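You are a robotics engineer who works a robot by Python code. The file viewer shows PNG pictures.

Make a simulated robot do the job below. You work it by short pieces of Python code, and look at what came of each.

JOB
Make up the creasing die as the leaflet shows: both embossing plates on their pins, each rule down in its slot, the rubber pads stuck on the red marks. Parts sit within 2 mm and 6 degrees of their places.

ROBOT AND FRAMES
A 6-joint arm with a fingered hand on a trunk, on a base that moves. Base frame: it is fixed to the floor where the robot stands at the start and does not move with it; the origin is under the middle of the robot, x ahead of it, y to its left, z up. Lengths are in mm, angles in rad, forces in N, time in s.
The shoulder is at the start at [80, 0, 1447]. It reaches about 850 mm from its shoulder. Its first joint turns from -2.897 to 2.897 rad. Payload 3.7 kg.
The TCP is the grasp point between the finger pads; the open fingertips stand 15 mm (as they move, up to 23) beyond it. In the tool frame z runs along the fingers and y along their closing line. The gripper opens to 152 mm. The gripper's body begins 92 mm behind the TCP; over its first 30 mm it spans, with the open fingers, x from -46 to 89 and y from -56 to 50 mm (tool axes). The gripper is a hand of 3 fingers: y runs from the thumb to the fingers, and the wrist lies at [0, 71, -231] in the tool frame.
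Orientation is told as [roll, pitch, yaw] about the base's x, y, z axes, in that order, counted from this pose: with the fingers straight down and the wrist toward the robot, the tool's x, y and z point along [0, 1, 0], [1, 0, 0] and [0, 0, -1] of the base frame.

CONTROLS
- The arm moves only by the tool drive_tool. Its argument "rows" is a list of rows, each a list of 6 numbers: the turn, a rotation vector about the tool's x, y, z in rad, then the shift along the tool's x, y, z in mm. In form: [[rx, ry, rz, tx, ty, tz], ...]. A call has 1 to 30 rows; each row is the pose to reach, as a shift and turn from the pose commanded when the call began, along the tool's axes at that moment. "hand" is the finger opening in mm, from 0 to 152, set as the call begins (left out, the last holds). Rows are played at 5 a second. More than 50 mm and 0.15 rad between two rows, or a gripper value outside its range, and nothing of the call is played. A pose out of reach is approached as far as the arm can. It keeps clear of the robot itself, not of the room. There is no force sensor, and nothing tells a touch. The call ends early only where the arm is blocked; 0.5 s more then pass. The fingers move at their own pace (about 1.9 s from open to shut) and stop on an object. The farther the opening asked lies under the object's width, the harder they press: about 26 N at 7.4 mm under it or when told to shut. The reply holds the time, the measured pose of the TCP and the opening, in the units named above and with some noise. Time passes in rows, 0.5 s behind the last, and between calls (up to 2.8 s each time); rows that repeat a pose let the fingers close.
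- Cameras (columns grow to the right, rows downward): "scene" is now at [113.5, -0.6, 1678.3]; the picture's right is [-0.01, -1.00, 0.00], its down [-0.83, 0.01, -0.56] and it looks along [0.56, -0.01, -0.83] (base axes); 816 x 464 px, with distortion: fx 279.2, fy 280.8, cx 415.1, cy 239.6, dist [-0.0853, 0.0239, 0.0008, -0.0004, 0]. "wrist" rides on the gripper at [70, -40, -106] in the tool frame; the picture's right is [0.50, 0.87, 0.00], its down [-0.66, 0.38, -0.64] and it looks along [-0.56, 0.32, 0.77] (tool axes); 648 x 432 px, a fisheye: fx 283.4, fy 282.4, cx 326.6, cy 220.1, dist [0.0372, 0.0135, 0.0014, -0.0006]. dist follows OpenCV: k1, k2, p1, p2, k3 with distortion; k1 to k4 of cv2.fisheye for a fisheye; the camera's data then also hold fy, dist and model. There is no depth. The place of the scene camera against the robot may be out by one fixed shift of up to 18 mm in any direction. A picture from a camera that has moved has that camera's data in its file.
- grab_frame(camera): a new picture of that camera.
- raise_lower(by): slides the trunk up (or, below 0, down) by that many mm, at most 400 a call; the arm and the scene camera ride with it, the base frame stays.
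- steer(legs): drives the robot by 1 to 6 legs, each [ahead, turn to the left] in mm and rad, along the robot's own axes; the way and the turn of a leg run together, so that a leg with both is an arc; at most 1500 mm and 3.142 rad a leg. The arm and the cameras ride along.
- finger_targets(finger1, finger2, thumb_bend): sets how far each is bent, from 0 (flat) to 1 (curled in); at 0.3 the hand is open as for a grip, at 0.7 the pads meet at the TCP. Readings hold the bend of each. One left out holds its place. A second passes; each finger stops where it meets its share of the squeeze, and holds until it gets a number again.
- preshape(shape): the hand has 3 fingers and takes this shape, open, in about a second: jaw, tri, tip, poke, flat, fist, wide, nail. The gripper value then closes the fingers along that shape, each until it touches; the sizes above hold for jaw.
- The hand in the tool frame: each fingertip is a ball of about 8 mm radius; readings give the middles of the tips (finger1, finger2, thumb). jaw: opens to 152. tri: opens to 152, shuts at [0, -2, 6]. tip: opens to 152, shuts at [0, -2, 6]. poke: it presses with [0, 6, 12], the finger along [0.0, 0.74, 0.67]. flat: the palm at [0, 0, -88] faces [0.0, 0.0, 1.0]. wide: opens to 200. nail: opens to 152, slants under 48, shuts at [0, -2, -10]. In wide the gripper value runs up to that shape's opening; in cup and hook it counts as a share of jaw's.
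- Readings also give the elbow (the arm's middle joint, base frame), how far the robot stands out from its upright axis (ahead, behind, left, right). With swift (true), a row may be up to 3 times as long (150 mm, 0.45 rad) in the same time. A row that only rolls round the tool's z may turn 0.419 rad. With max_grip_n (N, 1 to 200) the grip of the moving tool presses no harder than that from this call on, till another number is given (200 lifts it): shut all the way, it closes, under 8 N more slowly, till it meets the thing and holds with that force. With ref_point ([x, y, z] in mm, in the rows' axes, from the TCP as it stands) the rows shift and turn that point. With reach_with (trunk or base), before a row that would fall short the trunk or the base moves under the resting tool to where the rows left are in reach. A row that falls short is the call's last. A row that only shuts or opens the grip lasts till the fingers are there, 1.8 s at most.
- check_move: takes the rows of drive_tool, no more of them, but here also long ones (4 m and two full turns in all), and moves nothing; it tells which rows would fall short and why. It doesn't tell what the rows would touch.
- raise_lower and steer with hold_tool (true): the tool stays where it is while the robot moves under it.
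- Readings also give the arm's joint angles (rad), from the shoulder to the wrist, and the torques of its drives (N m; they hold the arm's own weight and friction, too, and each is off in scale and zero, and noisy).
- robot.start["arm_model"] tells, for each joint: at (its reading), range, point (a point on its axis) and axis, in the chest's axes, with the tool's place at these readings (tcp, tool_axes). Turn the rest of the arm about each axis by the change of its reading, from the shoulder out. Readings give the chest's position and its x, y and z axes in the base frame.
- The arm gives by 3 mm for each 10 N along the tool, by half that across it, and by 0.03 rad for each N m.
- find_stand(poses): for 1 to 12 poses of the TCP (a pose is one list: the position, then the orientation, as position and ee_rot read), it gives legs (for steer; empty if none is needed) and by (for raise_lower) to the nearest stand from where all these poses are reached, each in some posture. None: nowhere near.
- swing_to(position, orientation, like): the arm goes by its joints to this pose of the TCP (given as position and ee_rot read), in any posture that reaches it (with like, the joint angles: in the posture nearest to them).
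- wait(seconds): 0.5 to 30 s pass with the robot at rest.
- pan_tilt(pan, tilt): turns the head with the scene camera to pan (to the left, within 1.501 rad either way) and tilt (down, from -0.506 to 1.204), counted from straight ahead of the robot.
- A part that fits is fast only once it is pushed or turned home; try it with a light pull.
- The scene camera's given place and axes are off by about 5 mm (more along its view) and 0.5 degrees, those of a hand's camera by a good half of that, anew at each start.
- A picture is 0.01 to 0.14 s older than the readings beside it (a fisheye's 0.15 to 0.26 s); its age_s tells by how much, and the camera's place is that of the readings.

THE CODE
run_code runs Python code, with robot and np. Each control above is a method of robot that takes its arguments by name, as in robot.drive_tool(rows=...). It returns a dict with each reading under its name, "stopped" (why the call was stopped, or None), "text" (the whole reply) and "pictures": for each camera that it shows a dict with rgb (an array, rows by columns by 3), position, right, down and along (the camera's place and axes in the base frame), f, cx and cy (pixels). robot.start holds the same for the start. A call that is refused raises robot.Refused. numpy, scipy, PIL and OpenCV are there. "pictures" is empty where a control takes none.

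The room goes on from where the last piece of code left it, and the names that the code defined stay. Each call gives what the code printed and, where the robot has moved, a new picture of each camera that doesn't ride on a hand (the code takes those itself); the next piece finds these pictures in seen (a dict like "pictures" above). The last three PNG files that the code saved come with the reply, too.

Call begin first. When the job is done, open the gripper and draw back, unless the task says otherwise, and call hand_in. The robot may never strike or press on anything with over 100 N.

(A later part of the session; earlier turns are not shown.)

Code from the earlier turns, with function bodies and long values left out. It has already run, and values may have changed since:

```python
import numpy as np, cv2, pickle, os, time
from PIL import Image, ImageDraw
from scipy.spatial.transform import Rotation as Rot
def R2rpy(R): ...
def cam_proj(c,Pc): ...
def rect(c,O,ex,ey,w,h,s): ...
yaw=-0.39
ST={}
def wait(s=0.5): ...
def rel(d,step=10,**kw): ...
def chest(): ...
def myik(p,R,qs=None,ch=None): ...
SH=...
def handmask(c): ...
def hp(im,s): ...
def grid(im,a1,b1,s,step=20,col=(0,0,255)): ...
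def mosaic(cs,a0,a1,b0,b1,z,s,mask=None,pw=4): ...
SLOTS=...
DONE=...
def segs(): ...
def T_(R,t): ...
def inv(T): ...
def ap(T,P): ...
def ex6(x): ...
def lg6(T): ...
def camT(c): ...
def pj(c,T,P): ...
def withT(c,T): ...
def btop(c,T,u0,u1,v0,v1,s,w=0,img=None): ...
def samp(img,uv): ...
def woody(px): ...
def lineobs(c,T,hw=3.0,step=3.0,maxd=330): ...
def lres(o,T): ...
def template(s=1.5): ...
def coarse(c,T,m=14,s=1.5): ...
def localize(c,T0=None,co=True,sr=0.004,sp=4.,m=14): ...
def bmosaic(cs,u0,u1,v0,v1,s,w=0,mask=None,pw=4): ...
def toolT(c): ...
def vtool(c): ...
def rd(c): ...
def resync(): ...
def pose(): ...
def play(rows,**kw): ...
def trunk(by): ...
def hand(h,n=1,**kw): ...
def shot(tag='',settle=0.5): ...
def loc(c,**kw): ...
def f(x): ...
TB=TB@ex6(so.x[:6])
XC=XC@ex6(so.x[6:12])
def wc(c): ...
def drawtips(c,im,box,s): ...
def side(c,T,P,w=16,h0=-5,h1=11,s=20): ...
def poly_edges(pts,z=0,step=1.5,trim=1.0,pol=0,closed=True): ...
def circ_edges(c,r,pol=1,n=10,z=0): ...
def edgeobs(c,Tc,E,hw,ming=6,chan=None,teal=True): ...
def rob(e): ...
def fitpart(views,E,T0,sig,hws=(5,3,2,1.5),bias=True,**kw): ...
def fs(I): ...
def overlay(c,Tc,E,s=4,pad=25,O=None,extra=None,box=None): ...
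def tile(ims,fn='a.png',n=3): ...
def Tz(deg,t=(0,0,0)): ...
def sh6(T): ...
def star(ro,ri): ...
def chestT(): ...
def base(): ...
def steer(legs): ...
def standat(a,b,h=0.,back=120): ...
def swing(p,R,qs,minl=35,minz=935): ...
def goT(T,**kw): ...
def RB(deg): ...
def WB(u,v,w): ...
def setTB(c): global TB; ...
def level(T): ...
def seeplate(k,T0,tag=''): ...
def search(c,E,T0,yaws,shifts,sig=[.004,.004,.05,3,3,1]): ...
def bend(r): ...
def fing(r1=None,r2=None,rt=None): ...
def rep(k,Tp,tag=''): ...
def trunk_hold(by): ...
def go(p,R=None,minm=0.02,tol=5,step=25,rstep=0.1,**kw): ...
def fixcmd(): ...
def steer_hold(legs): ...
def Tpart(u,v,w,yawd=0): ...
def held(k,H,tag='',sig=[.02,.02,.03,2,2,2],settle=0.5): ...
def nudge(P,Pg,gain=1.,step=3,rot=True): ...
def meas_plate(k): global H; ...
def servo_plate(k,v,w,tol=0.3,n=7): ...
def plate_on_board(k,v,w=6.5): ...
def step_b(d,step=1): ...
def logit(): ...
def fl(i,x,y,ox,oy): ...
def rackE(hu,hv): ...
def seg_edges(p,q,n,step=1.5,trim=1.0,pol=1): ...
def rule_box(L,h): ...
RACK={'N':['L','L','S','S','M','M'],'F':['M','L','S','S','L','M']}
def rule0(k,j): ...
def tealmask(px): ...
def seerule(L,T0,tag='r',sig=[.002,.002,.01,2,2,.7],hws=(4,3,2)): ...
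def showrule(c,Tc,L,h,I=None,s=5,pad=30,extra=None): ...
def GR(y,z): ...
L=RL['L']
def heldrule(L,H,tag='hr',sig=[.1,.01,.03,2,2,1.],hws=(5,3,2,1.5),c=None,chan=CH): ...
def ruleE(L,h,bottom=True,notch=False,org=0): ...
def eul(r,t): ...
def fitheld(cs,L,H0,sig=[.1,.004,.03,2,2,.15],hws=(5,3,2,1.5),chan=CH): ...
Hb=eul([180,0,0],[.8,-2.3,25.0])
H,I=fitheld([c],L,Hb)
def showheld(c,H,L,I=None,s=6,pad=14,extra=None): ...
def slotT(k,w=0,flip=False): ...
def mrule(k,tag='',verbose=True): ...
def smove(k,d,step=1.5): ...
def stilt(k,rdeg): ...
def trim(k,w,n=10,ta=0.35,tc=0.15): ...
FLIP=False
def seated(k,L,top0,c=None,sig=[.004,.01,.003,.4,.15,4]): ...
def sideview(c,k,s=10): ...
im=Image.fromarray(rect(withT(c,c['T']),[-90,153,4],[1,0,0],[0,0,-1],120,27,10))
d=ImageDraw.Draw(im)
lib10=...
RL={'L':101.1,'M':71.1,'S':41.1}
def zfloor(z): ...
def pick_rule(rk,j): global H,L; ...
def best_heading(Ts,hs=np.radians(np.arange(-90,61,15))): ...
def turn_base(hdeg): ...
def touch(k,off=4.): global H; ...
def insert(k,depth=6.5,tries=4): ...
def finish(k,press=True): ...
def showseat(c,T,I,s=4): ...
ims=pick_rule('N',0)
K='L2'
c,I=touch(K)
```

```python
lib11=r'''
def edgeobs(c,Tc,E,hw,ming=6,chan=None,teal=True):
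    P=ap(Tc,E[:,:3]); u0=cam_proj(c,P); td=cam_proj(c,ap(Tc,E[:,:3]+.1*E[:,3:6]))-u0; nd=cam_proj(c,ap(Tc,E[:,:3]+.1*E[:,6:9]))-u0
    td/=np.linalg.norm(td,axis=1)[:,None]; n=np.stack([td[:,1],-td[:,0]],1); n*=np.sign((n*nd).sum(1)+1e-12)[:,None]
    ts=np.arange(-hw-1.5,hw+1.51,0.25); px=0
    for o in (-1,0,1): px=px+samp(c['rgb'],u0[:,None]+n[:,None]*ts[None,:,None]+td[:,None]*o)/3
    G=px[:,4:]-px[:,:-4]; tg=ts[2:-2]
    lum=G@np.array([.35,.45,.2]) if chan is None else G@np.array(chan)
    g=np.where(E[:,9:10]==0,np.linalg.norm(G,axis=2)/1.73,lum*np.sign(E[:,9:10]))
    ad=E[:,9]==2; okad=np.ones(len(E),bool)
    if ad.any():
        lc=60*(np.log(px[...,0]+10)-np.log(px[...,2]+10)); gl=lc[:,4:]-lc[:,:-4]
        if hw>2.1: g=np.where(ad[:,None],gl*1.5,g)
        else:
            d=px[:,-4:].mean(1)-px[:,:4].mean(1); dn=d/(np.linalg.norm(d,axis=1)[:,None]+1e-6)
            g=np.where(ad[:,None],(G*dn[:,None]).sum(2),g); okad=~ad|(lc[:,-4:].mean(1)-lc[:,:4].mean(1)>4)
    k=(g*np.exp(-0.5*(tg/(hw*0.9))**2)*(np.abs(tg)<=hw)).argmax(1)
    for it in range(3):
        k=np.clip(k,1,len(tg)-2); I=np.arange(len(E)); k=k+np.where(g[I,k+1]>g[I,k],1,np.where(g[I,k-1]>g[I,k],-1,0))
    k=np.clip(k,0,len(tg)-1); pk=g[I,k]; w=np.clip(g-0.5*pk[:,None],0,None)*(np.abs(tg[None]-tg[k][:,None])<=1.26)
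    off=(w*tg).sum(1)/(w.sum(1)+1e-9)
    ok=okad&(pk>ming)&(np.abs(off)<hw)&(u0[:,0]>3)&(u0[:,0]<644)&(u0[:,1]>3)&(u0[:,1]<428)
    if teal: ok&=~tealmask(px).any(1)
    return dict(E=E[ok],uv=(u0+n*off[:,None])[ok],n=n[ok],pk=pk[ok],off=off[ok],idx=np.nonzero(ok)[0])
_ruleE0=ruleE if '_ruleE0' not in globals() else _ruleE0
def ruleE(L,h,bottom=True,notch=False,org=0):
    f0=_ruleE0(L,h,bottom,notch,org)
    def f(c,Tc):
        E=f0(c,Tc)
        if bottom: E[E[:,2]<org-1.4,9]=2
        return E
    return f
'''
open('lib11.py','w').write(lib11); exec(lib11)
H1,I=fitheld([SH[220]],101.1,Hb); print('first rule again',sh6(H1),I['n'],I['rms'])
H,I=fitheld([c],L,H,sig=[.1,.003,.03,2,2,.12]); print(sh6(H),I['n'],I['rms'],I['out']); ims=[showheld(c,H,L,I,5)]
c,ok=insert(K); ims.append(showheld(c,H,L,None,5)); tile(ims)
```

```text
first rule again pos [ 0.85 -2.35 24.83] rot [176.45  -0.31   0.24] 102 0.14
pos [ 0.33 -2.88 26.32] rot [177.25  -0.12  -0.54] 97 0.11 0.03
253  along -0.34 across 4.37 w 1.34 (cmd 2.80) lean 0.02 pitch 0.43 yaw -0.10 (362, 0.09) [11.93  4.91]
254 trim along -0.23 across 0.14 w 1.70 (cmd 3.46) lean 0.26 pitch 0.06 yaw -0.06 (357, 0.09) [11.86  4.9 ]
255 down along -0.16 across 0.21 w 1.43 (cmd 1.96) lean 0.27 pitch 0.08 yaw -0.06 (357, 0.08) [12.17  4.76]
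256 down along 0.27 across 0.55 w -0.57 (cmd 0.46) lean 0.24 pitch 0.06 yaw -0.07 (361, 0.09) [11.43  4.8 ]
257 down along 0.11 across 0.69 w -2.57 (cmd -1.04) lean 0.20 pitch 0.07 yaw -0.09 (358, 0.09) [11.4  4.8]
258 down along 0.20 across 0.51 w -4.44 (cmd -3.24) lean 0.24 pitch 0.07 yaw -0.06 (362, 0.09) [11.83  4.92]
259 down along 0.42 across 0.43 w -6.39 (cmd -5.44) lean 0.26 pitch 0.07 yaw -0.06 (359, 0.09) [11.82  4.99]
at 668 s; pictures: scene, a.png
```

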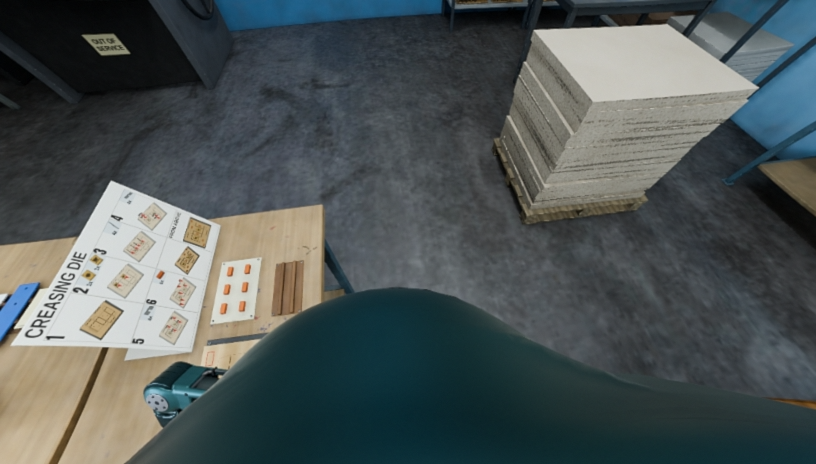

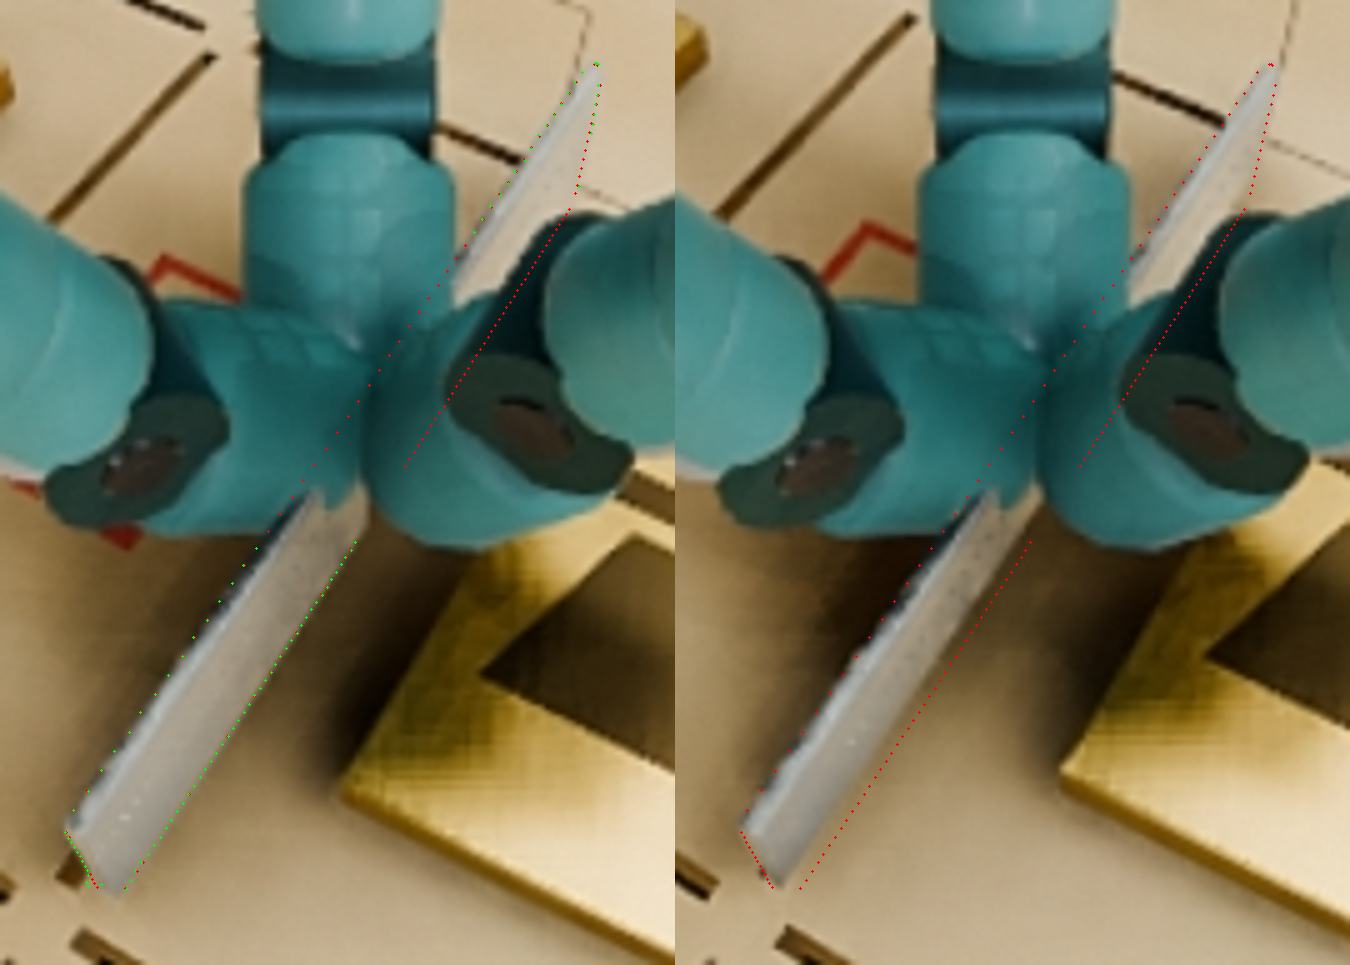

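```python
c,T,I=finish(K); ims=[showseat(c,T,I)]
assert T[2,3]<10
go(WB(0,135,48),RB(-90),step=20); turn_base(20)
ims+=pick_rule('F',4); tile(ims)
```

```text
260 L2 top pos [-0.09  0.04  8.96] rot [-0.01  0.12  0.  ] 45 0.24 0.0
pressed: tcp w 23.89 [9.76 3.46]
262 L2 top pos [ 0.03 -0.07  8.92] rot [-0.02 -0.05  0.09] 55 0.09 0.02
after steer [-0.5 -1.1 -1. ] [177.6   378.4     0.347] [ 0.57  0.16  0.    1.68  0.73 -1.92  1.57]
263 r pos [700.   542.96 911.26] rot [ 0.01  0.03 -0.21] | tool in rule pos [ 2.01 -5.25 18.84] rot [179.99  -0.03   0.21] 67 0.12 tips [[17.9, -14.4, 12.9], [-12.8, -14.9, 12.6], [2.3, 13.1, 13.2]]
264 r pos [699.84 542.39 910.47] rot [ 0.02 -0.04 -0.3 ] | tool in rule pos [ 0.16 -3.43  3.29] rot [179.98   0.04   0.09] 43 0.15 tips [[16.1, -12.6, -2.7], [-14.7, -13.1, -2.9], [0.5, 14.9, -2.3]]
shut [[5.3, 2.9, 4.9], [-5.8, 3.6, 5.2], [-0.1, -9.5, 6.7]] 2.2
lifted pos [-0.2  -2.5  26.01] rot [176.7    0.02   0.07] 103 0.15 [[5.3, 2.9, 4.9], [-5.8, 3.6, 5.2], [-0.1, -9.5, 6.7]]
at 708 s; pictures: scene, a.png
```

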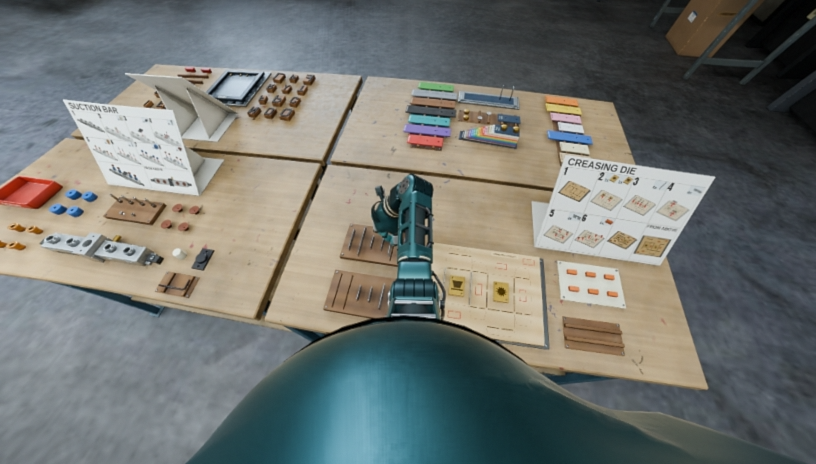

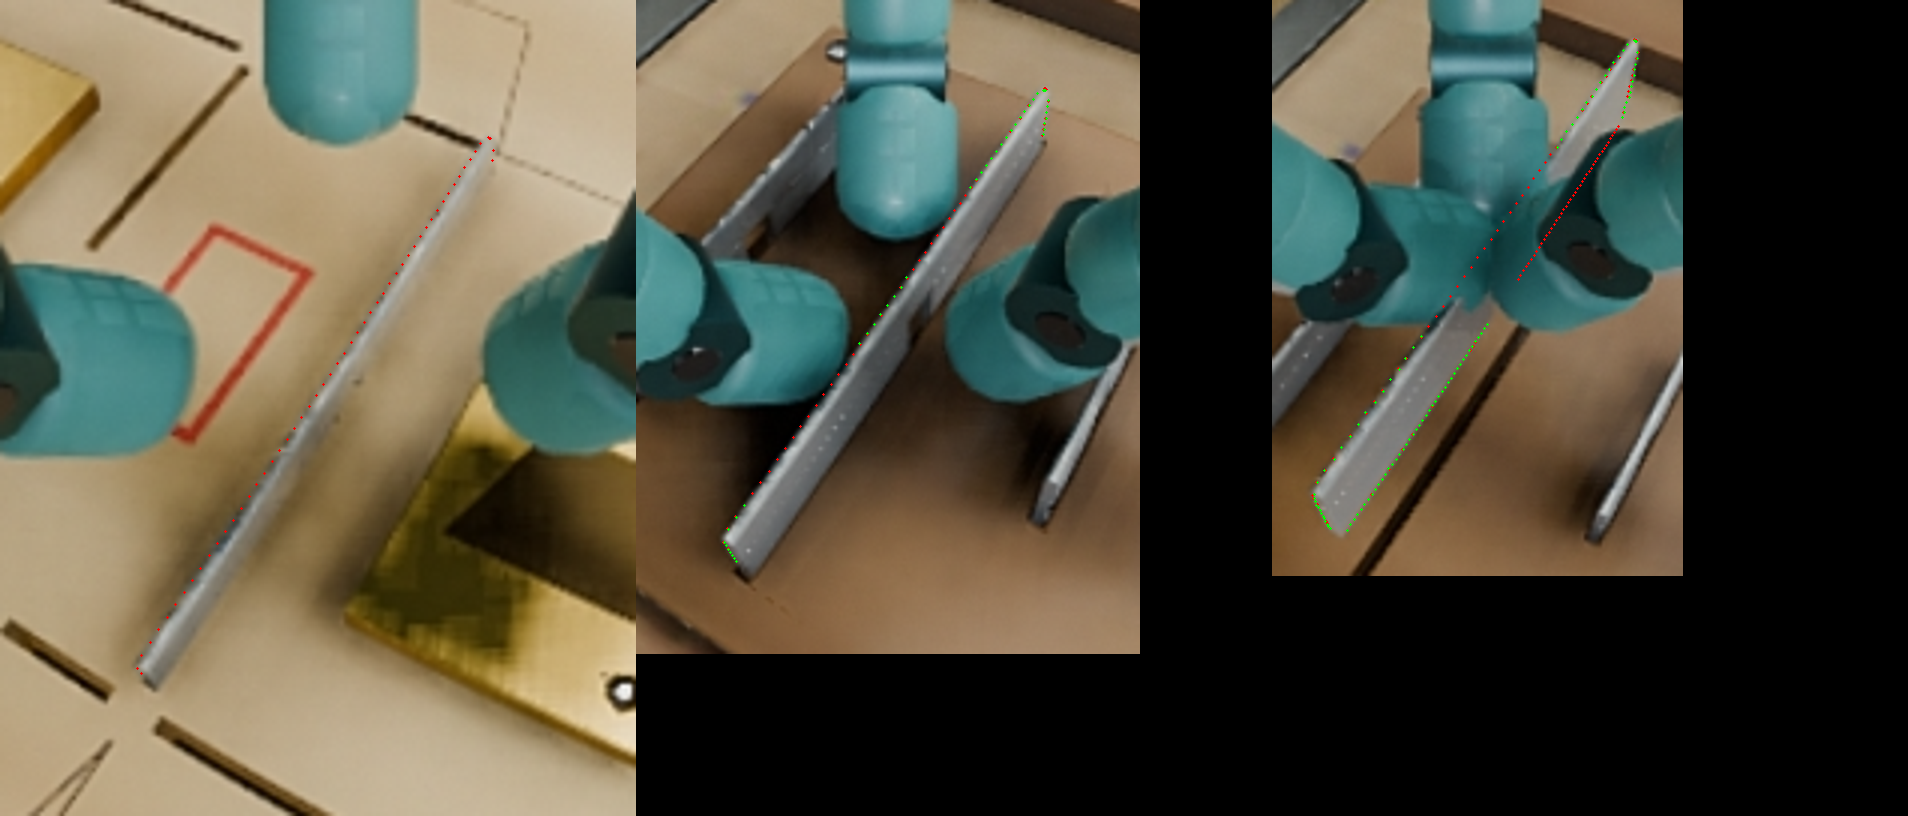

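```python
go(WB(0,135,48),RB(-90),step=20); turn_base(-88)
K='L3'; c,I=touch(K); ims=[showheld(c,H,L,I,4)]
c,ok=insert(K); ims.append(showheld(c,H,L,None,4))
if ok: c,T,I=finish(K); ims.append(showseat(c,T,I))
tile(ims)
```

```text
after steer [ -4.7 -14.7  -0.4] [178.3   378.4    -1.573] [-1.61  0.36  0.    1.39  0.7  -1.66  1.75]
in hand pos [-1.13 -2.09 27.04] rot [176.49   0.51  -0.26] 95 0.13 0.01
267 pre along -1.15 across 3.63 w 3.37 (cmd 3.50) lean -0.17 pitch -0.12 yaw 0.14 (365, 0.09) [12.59  4.9 ]
contact at w -0.77, over 1.91
in hand pos [-0.22 -2.39 26.46] rot [176.81   0.07  -0.04] 97 0.16 0.03 [0.11 0.14 0.05 0.07 0.04 0.11]
275  along 0.27 across 3.16 w 1.66 (cmd 2.50) lean 0.15 pitch 0.34 yaw -0.04 (363, 0.09) [12.65  4.82]
276 trim along 0.36 across -0.06 w 1.90 (cmd 2.84) lean 0.15 pitch 0.32 yaw -0.04 (364, 0.09) [12.34  4.77]
277 trim along 0.31 across 0.04 w 1.80 (cmd 2.84) lean 0.16 pitch 0.33 yaw -0.04 (364, 0.09) [12.64  4.79]
278 down along 0.62 across -0.01 w 0.59 (cmd 1.34) lean 0.14 pitch 0.32 yaw -0.04 (361, 0.08) [12.57  4.83]
279 down along -0.22 across 0.28 w -0.03 (cmd -0.16) lean 0.15 pitch 0.33 yaw -0.04 (365, 0.09) [12.88  4.83]
280 down along 0.07 across 0.19 w -1.13 (cmd -1.66) lean 0.14 pitch 0.32 yaw -0.05 (362, 0.09) [12.35  4.87]
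281 down along 0.13 across 0.17 w -3.20 (cmd -3.16) lean 0.15 pitch 0.33 yaw -0.05 (361, 0.1) [12.56  4.9 ]
282 down along 0.16 across 0.18 w -5.29 (cmd -5.36) lean 0.14 pitch 0.34 yaw -0.05 (366, 0.09) [12.55  4.86]
283 down along 0.61 across 0.37 w -7.15 (cmd -6.87) lean 0.10 pitch 0.32 yaw -0.08 (360, 0.08) [11.82  4.65]
284 L3 top pos [ 0.36 -0.1   8.96] rot [-0.02 -0.4  -0.03] 46 0.15 0.0
pressed: tcp w 24.17 [9.72 3.22]
286 L3 top pos [ 0.49 -0.13  8.86] rot [-0.02 -0.28  0.07] 57 0.09 0.02
at 758 s; pictures: scene, a.png
```

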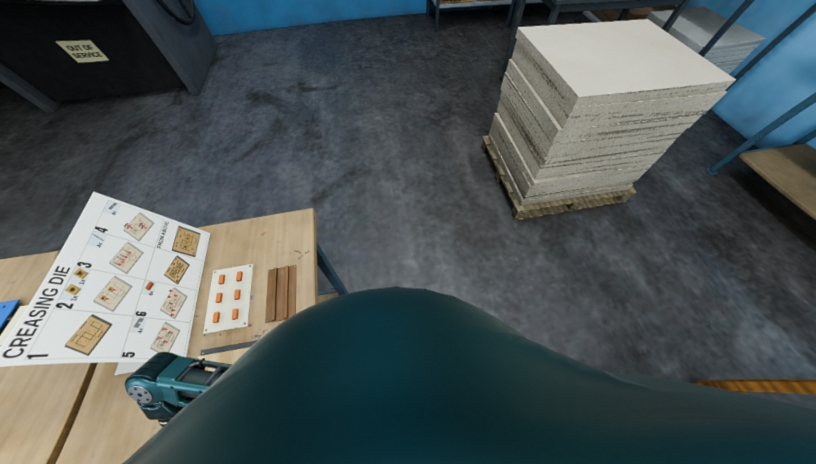

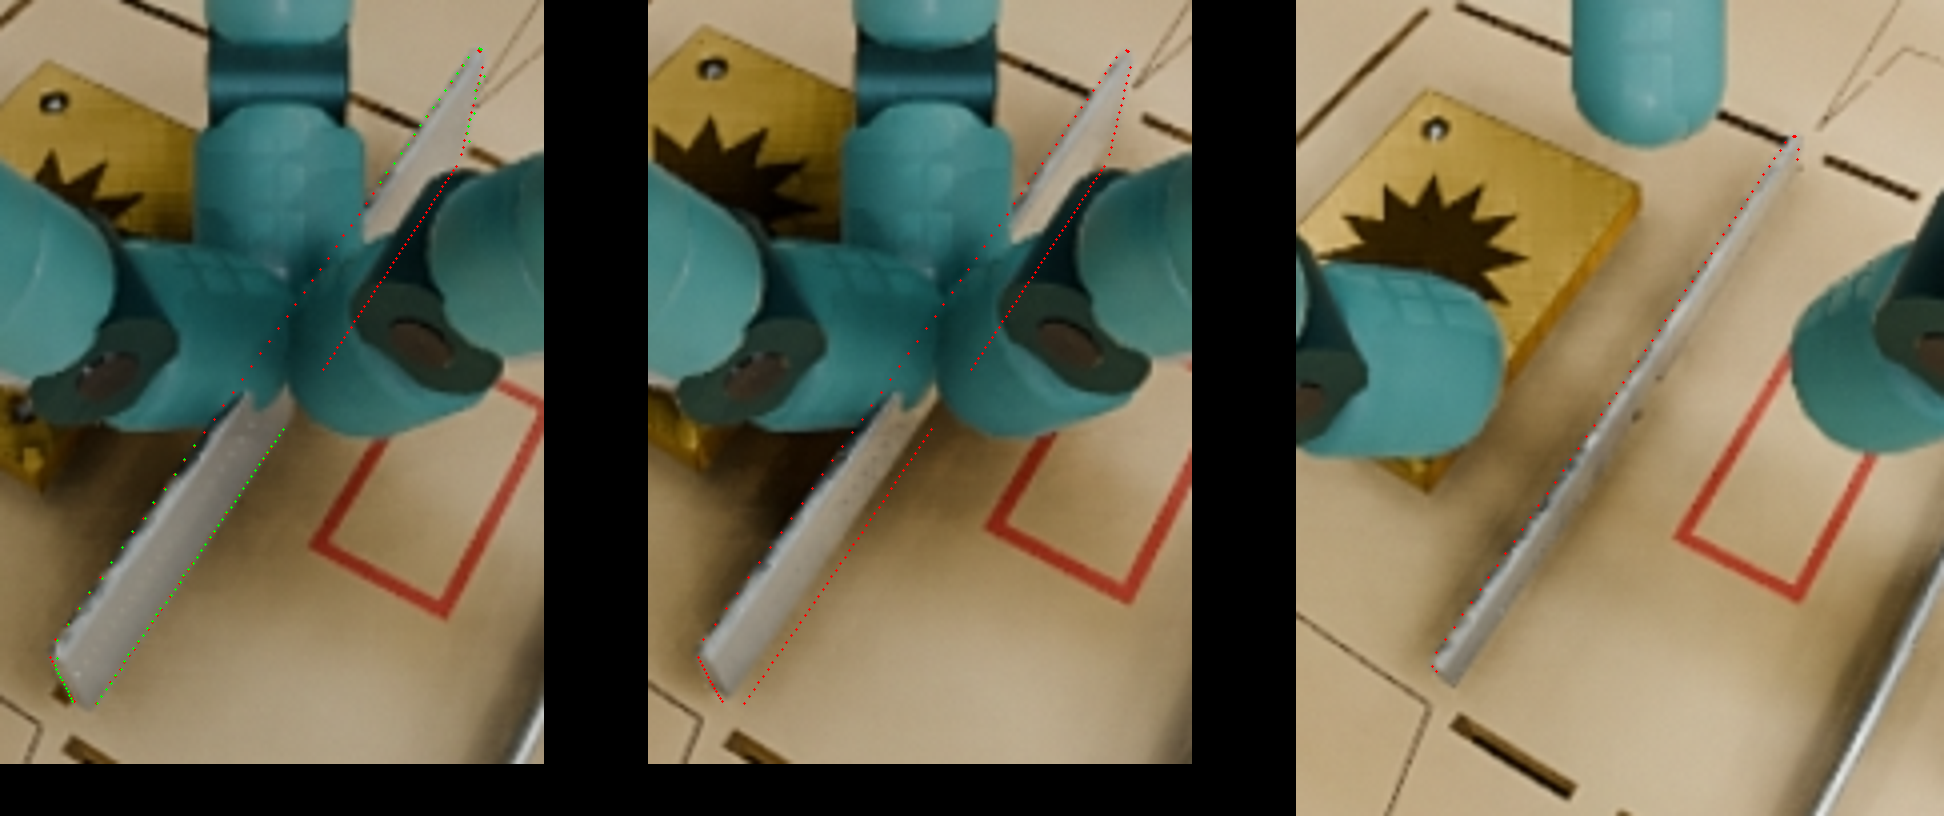

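```python
go(WB(0,135,48),RB(-90),step=20); turn_base(20)
ims=pick_rule('F',1)[1:]
go(WB(0,135,48),RB(-90),step=20); turn_base(-90); steer_hold([[70,0]]); fixcmd()
K='L4'; c,I=touch(K); ims.append(showheld(c,H,L,I,3))
c,ok=insert(K); ims.append(showheld(c,H,L,None,3))
if ok: c,T,I=finish(K); ims.append(showseat(c,T,I,3))
tile(ims,n=4)
```

```text
after steer [ -3.9 -12.    1.5] [176.7   377.7     0.322] [ 0.57  0.16  0.    1.68  0.73 -1.92  1.58]
287 r pos [701.22 643.85 911.08] rot [ 0.01  0.03 -0.16] | tool in rule pos [ 0.78 -4.14 19.02] rot [179.99  -0.03   0.16] 66 0.16 tips [[17.3, -13.0, 13.6], [-15.5, -12.9, 12.8], [-0.4, 13.6, 13.0]]
288 r pos [701.25 642.5  910.28] rot [ 0.01 -0.05 -0.23] | tool in rule pos [-0.03 -2.64  3.3 ] rot [179.99   0.05   0.07] 40 0.08 tips [[16.5, -11.5, -2.1], [-16.3, -11.4, -2.9], [-1.2, 15.1, -2.7]]
289 r pos [702.05 642.89 910.39] rot [ 0.01  0.01 -0.34] | tool in rule pos [-0.79 -3.89  2.38] rot [179.99  -0.01   0.11] 45 0.09 tips [[15.7, -12.8, -3.0], [-17.1, -12.6, -3.8], [-1.9, 13.8, -3.6]]
shut [[6.0, 3.7, 5.7], [-6.3, 3.3, 5.7], [-0.2, -9.7, 6.3]] 0.9
lifted pos [ 0.86 -2.5  25.21] rot [177.12   0.66   0.74] 101 0.11 [[5.9, 3.7, 6.0], [-6.3, 3.3, 5.7], [-0.3, -9.1, 7.3]]
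after steer [ -1.9 -10.8  -0.8] [176.8   377.8    -1.597] [-1.64  0.37  0.    1.37  0.7  -1.65  1.74]
after steer [ 0.   1.2 -0.2] [175.2   308.9    -1.597] [-1.81  0.41  0.    1.31  0.67 -1.53  1.85]
in hand pos [ 1.77 -4.   24.47] rot [177.9    1.21   0.69] 93 0.2 0.05
292 pre along 0.26 across 4.72 w 4.34 (cmd 3.50) lean 0.04 pitch -0.04 yaw -0.09 (278, 0.06) [12.43  4.98]
contact at w 3.47, over 1.88
in hand pos [ 1.26 -2.94 28.32] rot [178.67   1.29   0.52] 101 0.11 0.03 [0.11 0.14 0.05 0.06 0.04 0.11]
297  along -0.07 across 3.88 w 1.02 (cmd 0.99) lean 0.80 pitch -0.15 yaw 0.07 (276, 0.07) [12.88  4.74]
298 trim along -0.32 across 0.38 w 2.62 (cmd 1.98) lean -0.03 pitch 0.01 yaw 0.05 (273, 0.07) [12.76  4.65]
299 trim along -0.39 across -0.16 w 1.30 (cmd 0.50) lean -0.99 pitch 0.25 yaw 0.05 (267, 0.07) [12.69  4.83]
300 trim along 0.11 across -0.07 w 1.08 (cmd 0.53) lean -0.61 pitch -0.36 yaw 0.05 (269, 0.07) [12.84  4.76]
301 down along -0.44 across 0.24 w -0.12 (cmd -0.97) lean -0.61 pitch -0.36 yaw 0.05 (265, 0.07) [12.47  4.28]
302 down along -0.14 across 0.06 w -2.61 (cmd -2.47) lean -0.62 pitch -0.34 yaw 0.02 (266, 0.07) [12.73  4.92]
303 down along -0.04 across 0.08 w -4.68 (cmd -4.67) lean -0.62 pitch -0.34 yaw 0.03 (266, 0.07) [12.87  4.82]
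304 down along -0.31 across 0.18 w -6.55 (cmd -6.79) lean -0.62 pitch -0.34 yaw 0.04 (267, 0.07) [12.66  4.92]
305 L4 top pos [0.41 0.02 8.24] rot [-0.01  0.31  0.03] 39 0.13 0.0
pressed: tcp w 24.04 [9.38 2.86]
307 L4 top pos [0.58 0.04 8.36] rot [-0.02  0.18 -0.03] 56 0.12 0.02
at 842 s; pictures: scene, a.png
```

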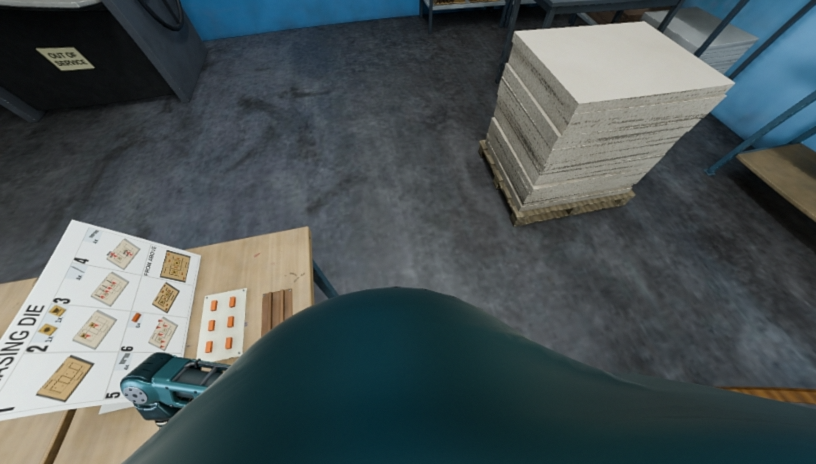

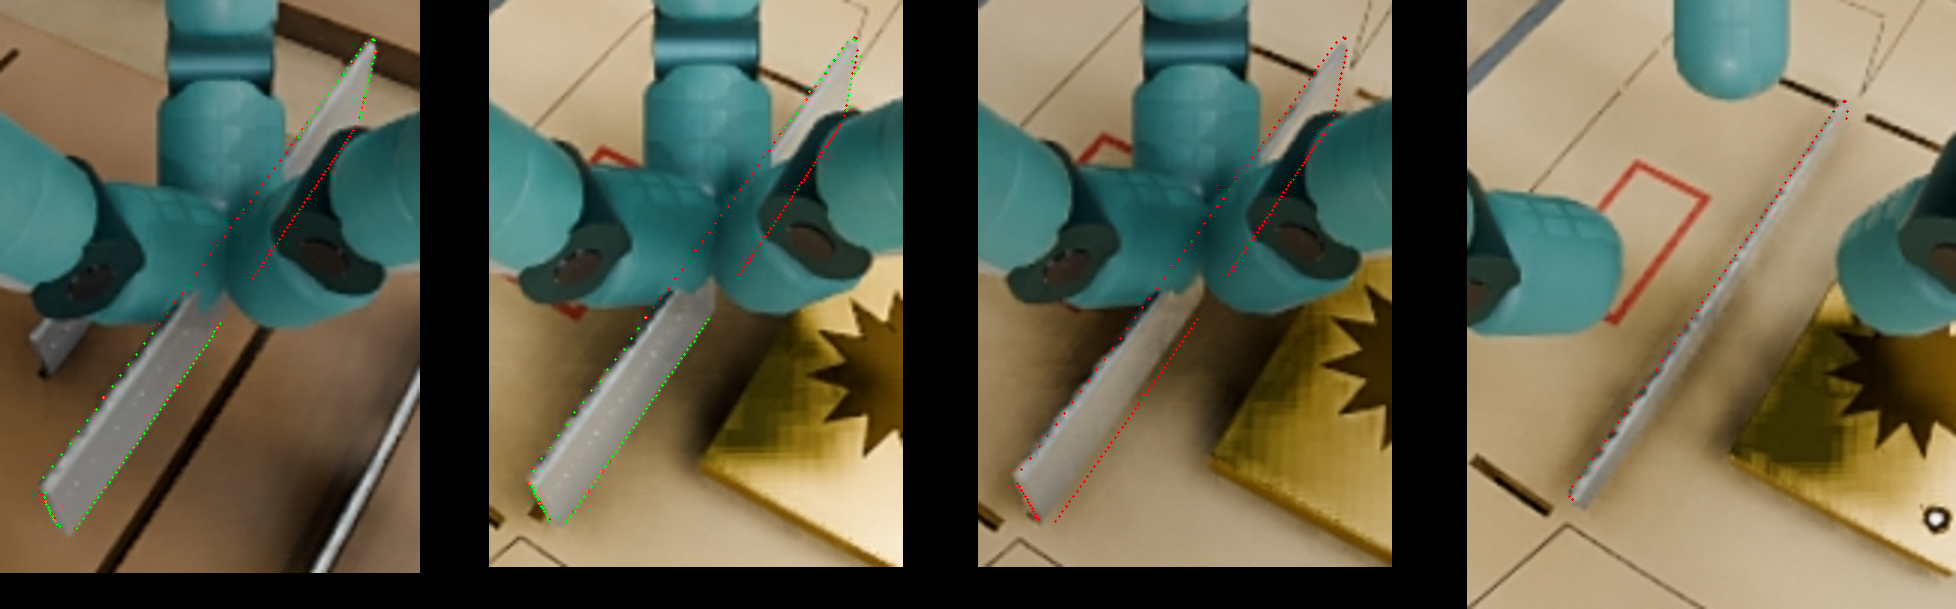

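```python
go(WB(0,40,60),RB(-115),step=20)
steer_hold([[-(445-base()[1]),0]]); turn_base(0); print(base())
if ST['chest position'][2]<1470: trunk_hold(1476-ST['chest position'][2]); fixcmd()
src=open('lib10.py').read().replace('GR(4,2.5)','GR(4,1.8)').replace('GR(3.5,2.5)','GR(3.5,1.8)').replace('P[2,3]-2.5','P[2,3]-1.8').replace('P[2,3]+22.5','P[2,3]+23.3')
open('lib10.py','w').write(src); exec(src)
ims=pick_rule('F',5)
K='M1'; print(myik(*(lambda T:(T[:3,3],T[:3,:3]))(TB@slotT(K,10)@inv(H))))
go(WB(80,130,48),RB(-150),step=20); c,I=touch(K); ims.append(showheld(c,H,L,I,4)); tile(ims)
```

```text
after steer [-0.4 -0.9  0.3] [179.5   443.6    -1.598] [-1.29  0.33  0.    1.48  0.7  -1.68  1.82]
after steer [ -9.5 -10.8  -0.2] [179.3  443.7   -0.03] [ 0.59  0.21  0.    1.66  0.73 -1.89  1.65]
(179.2, 443.8, -0.030569669618136508)
308 r pos [700.91 508.31 909.33] rot [ 0.01 -0.02 -0.13] | tool in rule pos [ 1.11 -4.61 20.77] rot [179.99   0.02   0.13] 52 0.17 tips [[17.1, -14.1, 15.2], [-14.7, -13.1, 14.6], [1.4, 12.9, 15.3]]
309 r pos [700.81 507.07 909.68] rot [ 0.01  0.02 -0.35] | tool in rule pos [ 0.11 -2.76  1.45] rot [179.99  -0.02   0.22] 25 0.22 tips [[16.1, -12.2, -4.1], [-15.7, -11.3, -4.8], [0.3, 14.7, -4.1]]
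shut [[5.9, 3.4, 5.3], [-5.4, 3.0, 4.9], [-0.2, -10.3, 5.2]] 2.3
lifted pos [-0.06 -2.54 23.89] rot [176.23  -0.88   0.5 ] 66 0.1 [[5.9, 3.4, 5.3], [-5.4, 3.0, 4.9], [-0.2, -10.3, 5.2]]
(array([ 0.273,  0.215,  0.   ,  1.538,  0.241, -1.037,  2.791]), np.float64(1.437656930388741e-12), np.float64(0.21146787624471308))
in hand pos [-0.08 -3.4  24.3 ] rot [178.58  -0.58   0.22] 24 0.19 0.04
Traceback (most recent call last):
  File "code86", line 9, in <module>
    go(WB(80,130,48),RB(-150),step=20); c,I=touch(K); ims.append(showheld(c,H,L,I,4)); tile(ims)
                                            ~~~~~^^^
AssertionError
at 881 s; pictures: scene
```

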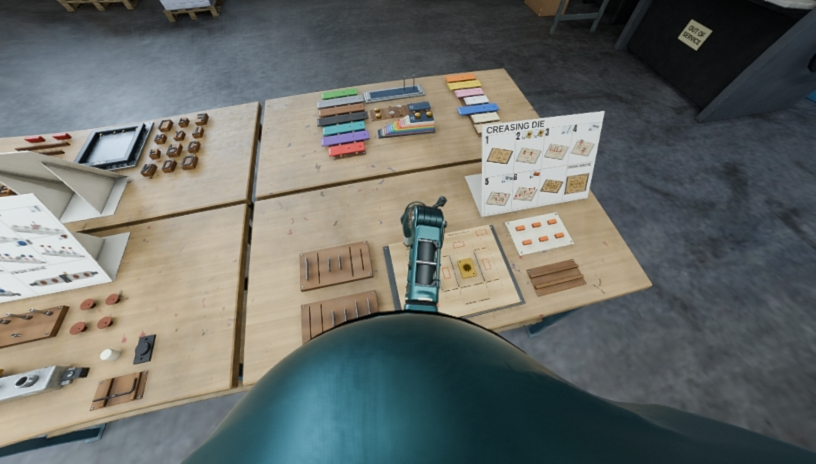

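```python
c=SH[-1]; H1,I=fitheld([SH[-2]],L,eul([177,0,0],[0,-2.3,24.7]),sig=[.1,.01,.03,2,2,.5]); print(sh6(H1))
H2,I=fitheld([c],L,H1,sig=[.1,.01,.03,2,2,.5],hws=(3,2,1.5)); print(sh6(H2),fs(I))
tile([showheld(SH[-2],H1,L,None,6,25),showheld(c,H2,L,I,6,25)])
```

```text
pos [-0.05 -2.55 23.87] rot [176.23  -0.87   0.5 ]
pos [-0.08 -2.41 24.08] rot [175.87  -0.65   0.3 ] {'n': 41, 'rms': 0.12, 'out': 0.02, 'b': -0.0, 'sd': array([0.17, 0.39, 0.12, 0.3 , 0.09, 0.39])}
at 881 s; pictures: a.png
```

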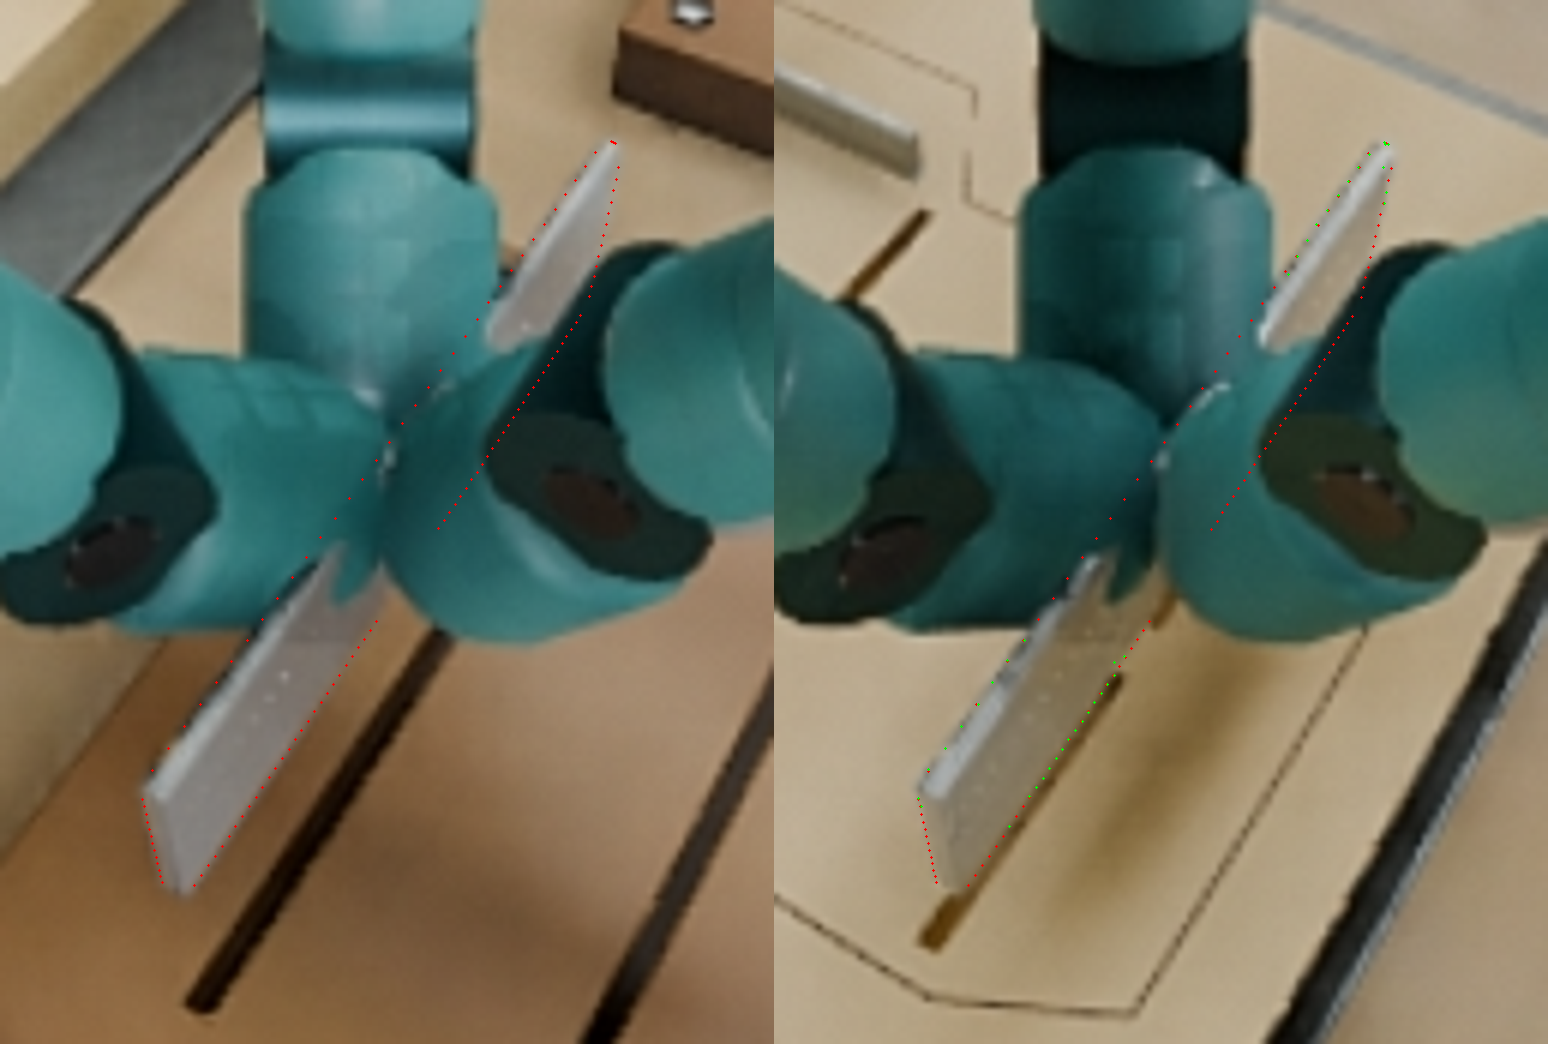

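```python
src=open('lib11.py').read().replace("okad=~ad|(lc[:,-4:].mean(1)-lc[:,:4].mean(1)>4)","okad=~ad|((lc[:,-4:].mean(1)-lc[:,:4].mean(1)>-3)&(np.linalg.norm(d,axis=1)>14))")
open('lib11.py','w').write(src)
src10=open('lib10.py').read().replace("    ims.append(showheld(c,H1,L,I,3))\n","    ims.append(showheld(c,H1,L,I,3))\n    assert I['n']>20 and I['rms']<0.35\n    H=H1\n").replace("H,I=fitheld([c],L,H,sig=[.1,.01,.03,2,2,.5],hws=(7,5,3,2,1.5)); print('in hand',sh6(H),I['n'],I['rms'],I['out']); ","Hn,I=fitheld([c],L,H,sig=[.02,.005,.01,.5,.5,.4],hws=(2,2,1.5)); print('in hand',sh6(Hn),I['n'],I['rms'],I['out']); ").replace("assert I['n']>(22 if L<50 else 40) and I['rms']<0.45","assert I['n']>(16 if L<50 else 30) and I['rms']<0.45").replace("H,I=fitheld([c],L,H0,sig=[.1,.003,.03,2,2,.12]);","H0=slide(H,H0); H,I=fitheld([c],L,H0,sig=[.05,.003,.02,1,1,.12],hws=(2,2,1.5));")
src10+='''
def slide(H,H0):
    """H0's height and pitch, but moved along the camera's ray so that it looks as H does"""
    cp=XC[:3,3]; T=H0.copy(); T[:3,3]=cp+(H[:3,3]-cp)*(H0[2,3]-cp[2])/(H[2,3]-cp[2]); T[0,3]=(T[0,3]+H[0,3])/2
    return T
'''
open('lib10.py','w').write(src10); exec(src10); exec(src)
H=H1; c,I=touch(K); tile([showheld(c,H,L,I,7,20)])
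```

```text
in hand pos [-0.45 -2.29 24.37] rot [175.85  -0.72   0.39] 66 0.13 0.02
313 pre along 0.61 across 3.17 w 3.79 (cmd 3.50) lean 0.13 pitch -0.04 yaw 0.28 (214, 0.06) [10.14  5.88]
contact at w -0.18, over 2.07
in hand pos [ 0.   -2.55 23.99] rot [176.18  -1.09   0.5 ] 65 0.16 0.02 [0.13 0.15 0.07 0.09 0.04 0.11]
at 890 s; pictures: scene, a.png
```

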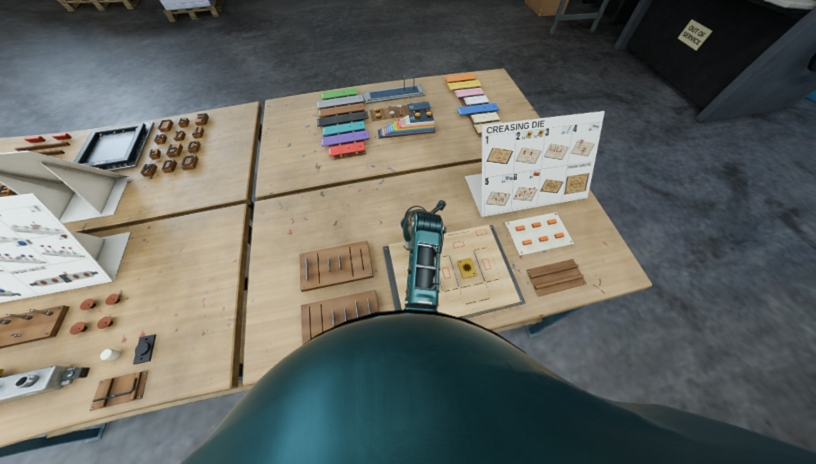

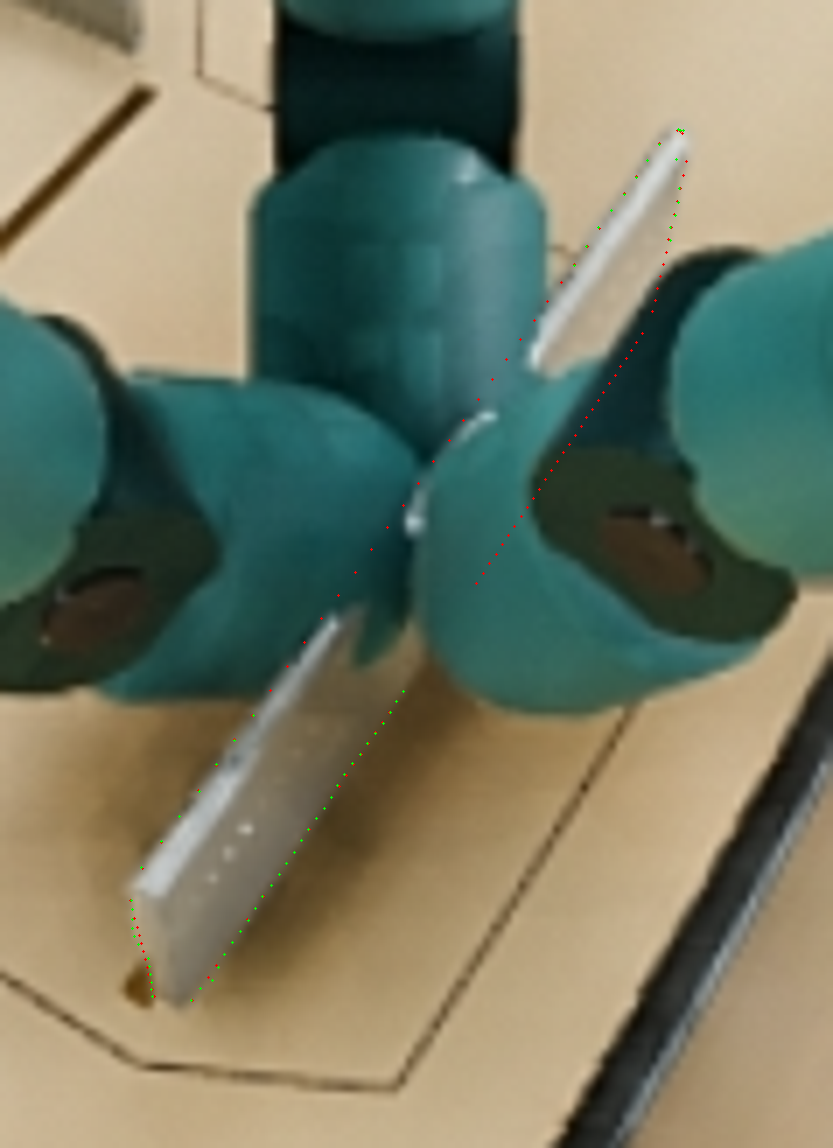

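```python
def dep(): return float(np.clip(H[2,3]-18.7,4.5,6.5))
c,ok=insert(K,dep()); ims=[showheld(c,H,L,None,4)]
if ok:
    c,T,I=finish(K); ims.append(showseat(c,T,I,4))
    if T[2,3]<10:
        go(WB(80,130,48),RB(-150),step=20); ims+=pick_rule('F',0)[1:]
tile(ims)
```

```text
321  along 0.60 across 3.05 w 3.14 (cmd 1.95) lean 0.10 pitch 0.18 yaw 0.30 (212, 0.07) [10.32  5.73]
322 trim along 0.07 across 0.59 w 2.27 (cmd 0.82) lean 0.08 pitch 0.18 yaw -0.19 (219, 0.07) [10.63  5.6 ]
323 trim along 0.33 across -0.12 w 1.23 (cmd -0.35) lean -1.50 pitch 0.01 yaw -0.20 (207, 0.07) [10.01  5.71]
324 down along -0.03 across -0.07 w -0.87 (cmd -1.85) lean -1.46 pitch 0.01 yaw -0.21 (206, 0.08) [9.74 5.38]
325 down along 0.34 across -0.34 w -1.80 (cmd -3.35) lean -1.47 pitch 0.04 yaw -0.19 (205, 0.07) [8.79 5.02]
326 down along 0.78 across -0.47 w -3.33 (cmd -4.85) lean -1.46 pitch 0.02 yaw -0.22 (206, 0.08) [9.15 4.76]
327 down along 1.49 across -0.44 w -5.69 (cmd -7.05) lean -1.47 pitch 0.03 yaw -0.22 (204, 0.06) [8.99 4.68]
328 M1 top pos [ 0.34 -0.06 12.97] rot [-0.    0.5   0.15] 16 0.31 0.06
NOT DOWN
at 900 s; pictures: scene, a.png
```

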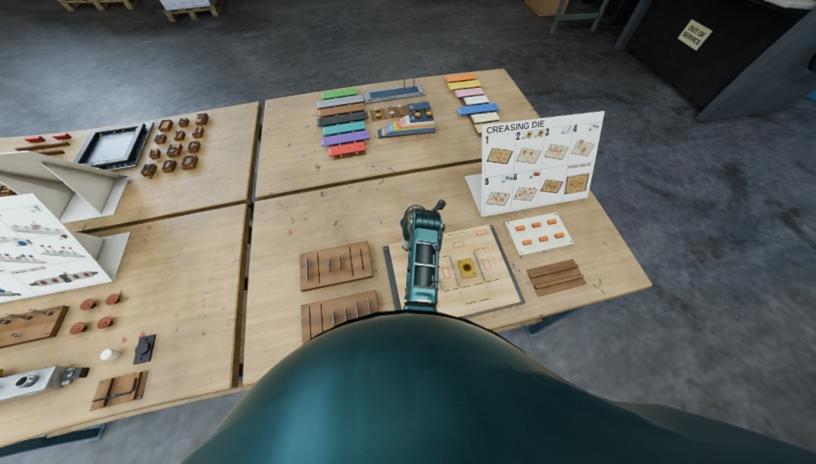

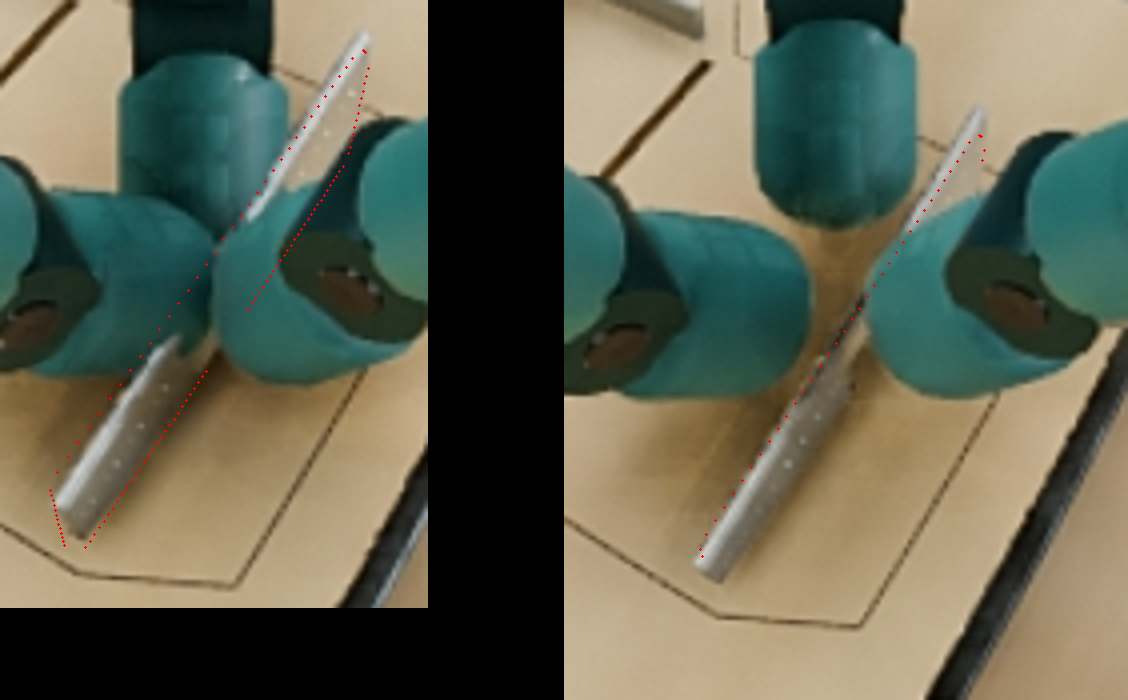

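```python
rel([0,0,12],step=4); hand(152)
vs=[]
for u,v,w,y in [(160,60,52,-150),(150,95,52,-135)]:
    go(WB(u,v,w),RB(y),step=15); c=shot(); loc(c); print(c['fit']); vs.append(c)
def sideview(c,k,s=10,top=22):
    S=slotT(k); Tc=inv(S)@c['T']; sg=np.sign(Tc[1,3]); Ls=SLOTS[k][3]/2+9
    im=Image.fromarray(rect(withT(c,Tc),[-Ls,sg*1.0,top],[1,0,0],[0,0,-1],2*Ls,top+5,s)); d=ImageDraw.Draw(im)
    for z in range(-4,top,2): d.line([0,(top-z)*s,40 if z%10 else 2*Ls*s,(top-z)*s],fill=(0,255,0)); d.text((0,(top-z)*s-5),str(z),fill=(0,0,255))
    for x in (-Ls+8.75,Ls-8.75,-3.2,3.2): d.line([(x+Ls)*s,(top+1)*s,(x+Ls)*s,(top+5)*s],fill=(255,0,0))
    d.text((70,4),'%s shot %d'%(k,c['i']),fill=(255,0,0))
    return im
tile([sideview(c,K,14,30) for c in vs],n=1)
```

```text
(223, 0.07, 0.0)
(176, 0.07, 0.0)
at 907 s; pictures: scene, a.png
```

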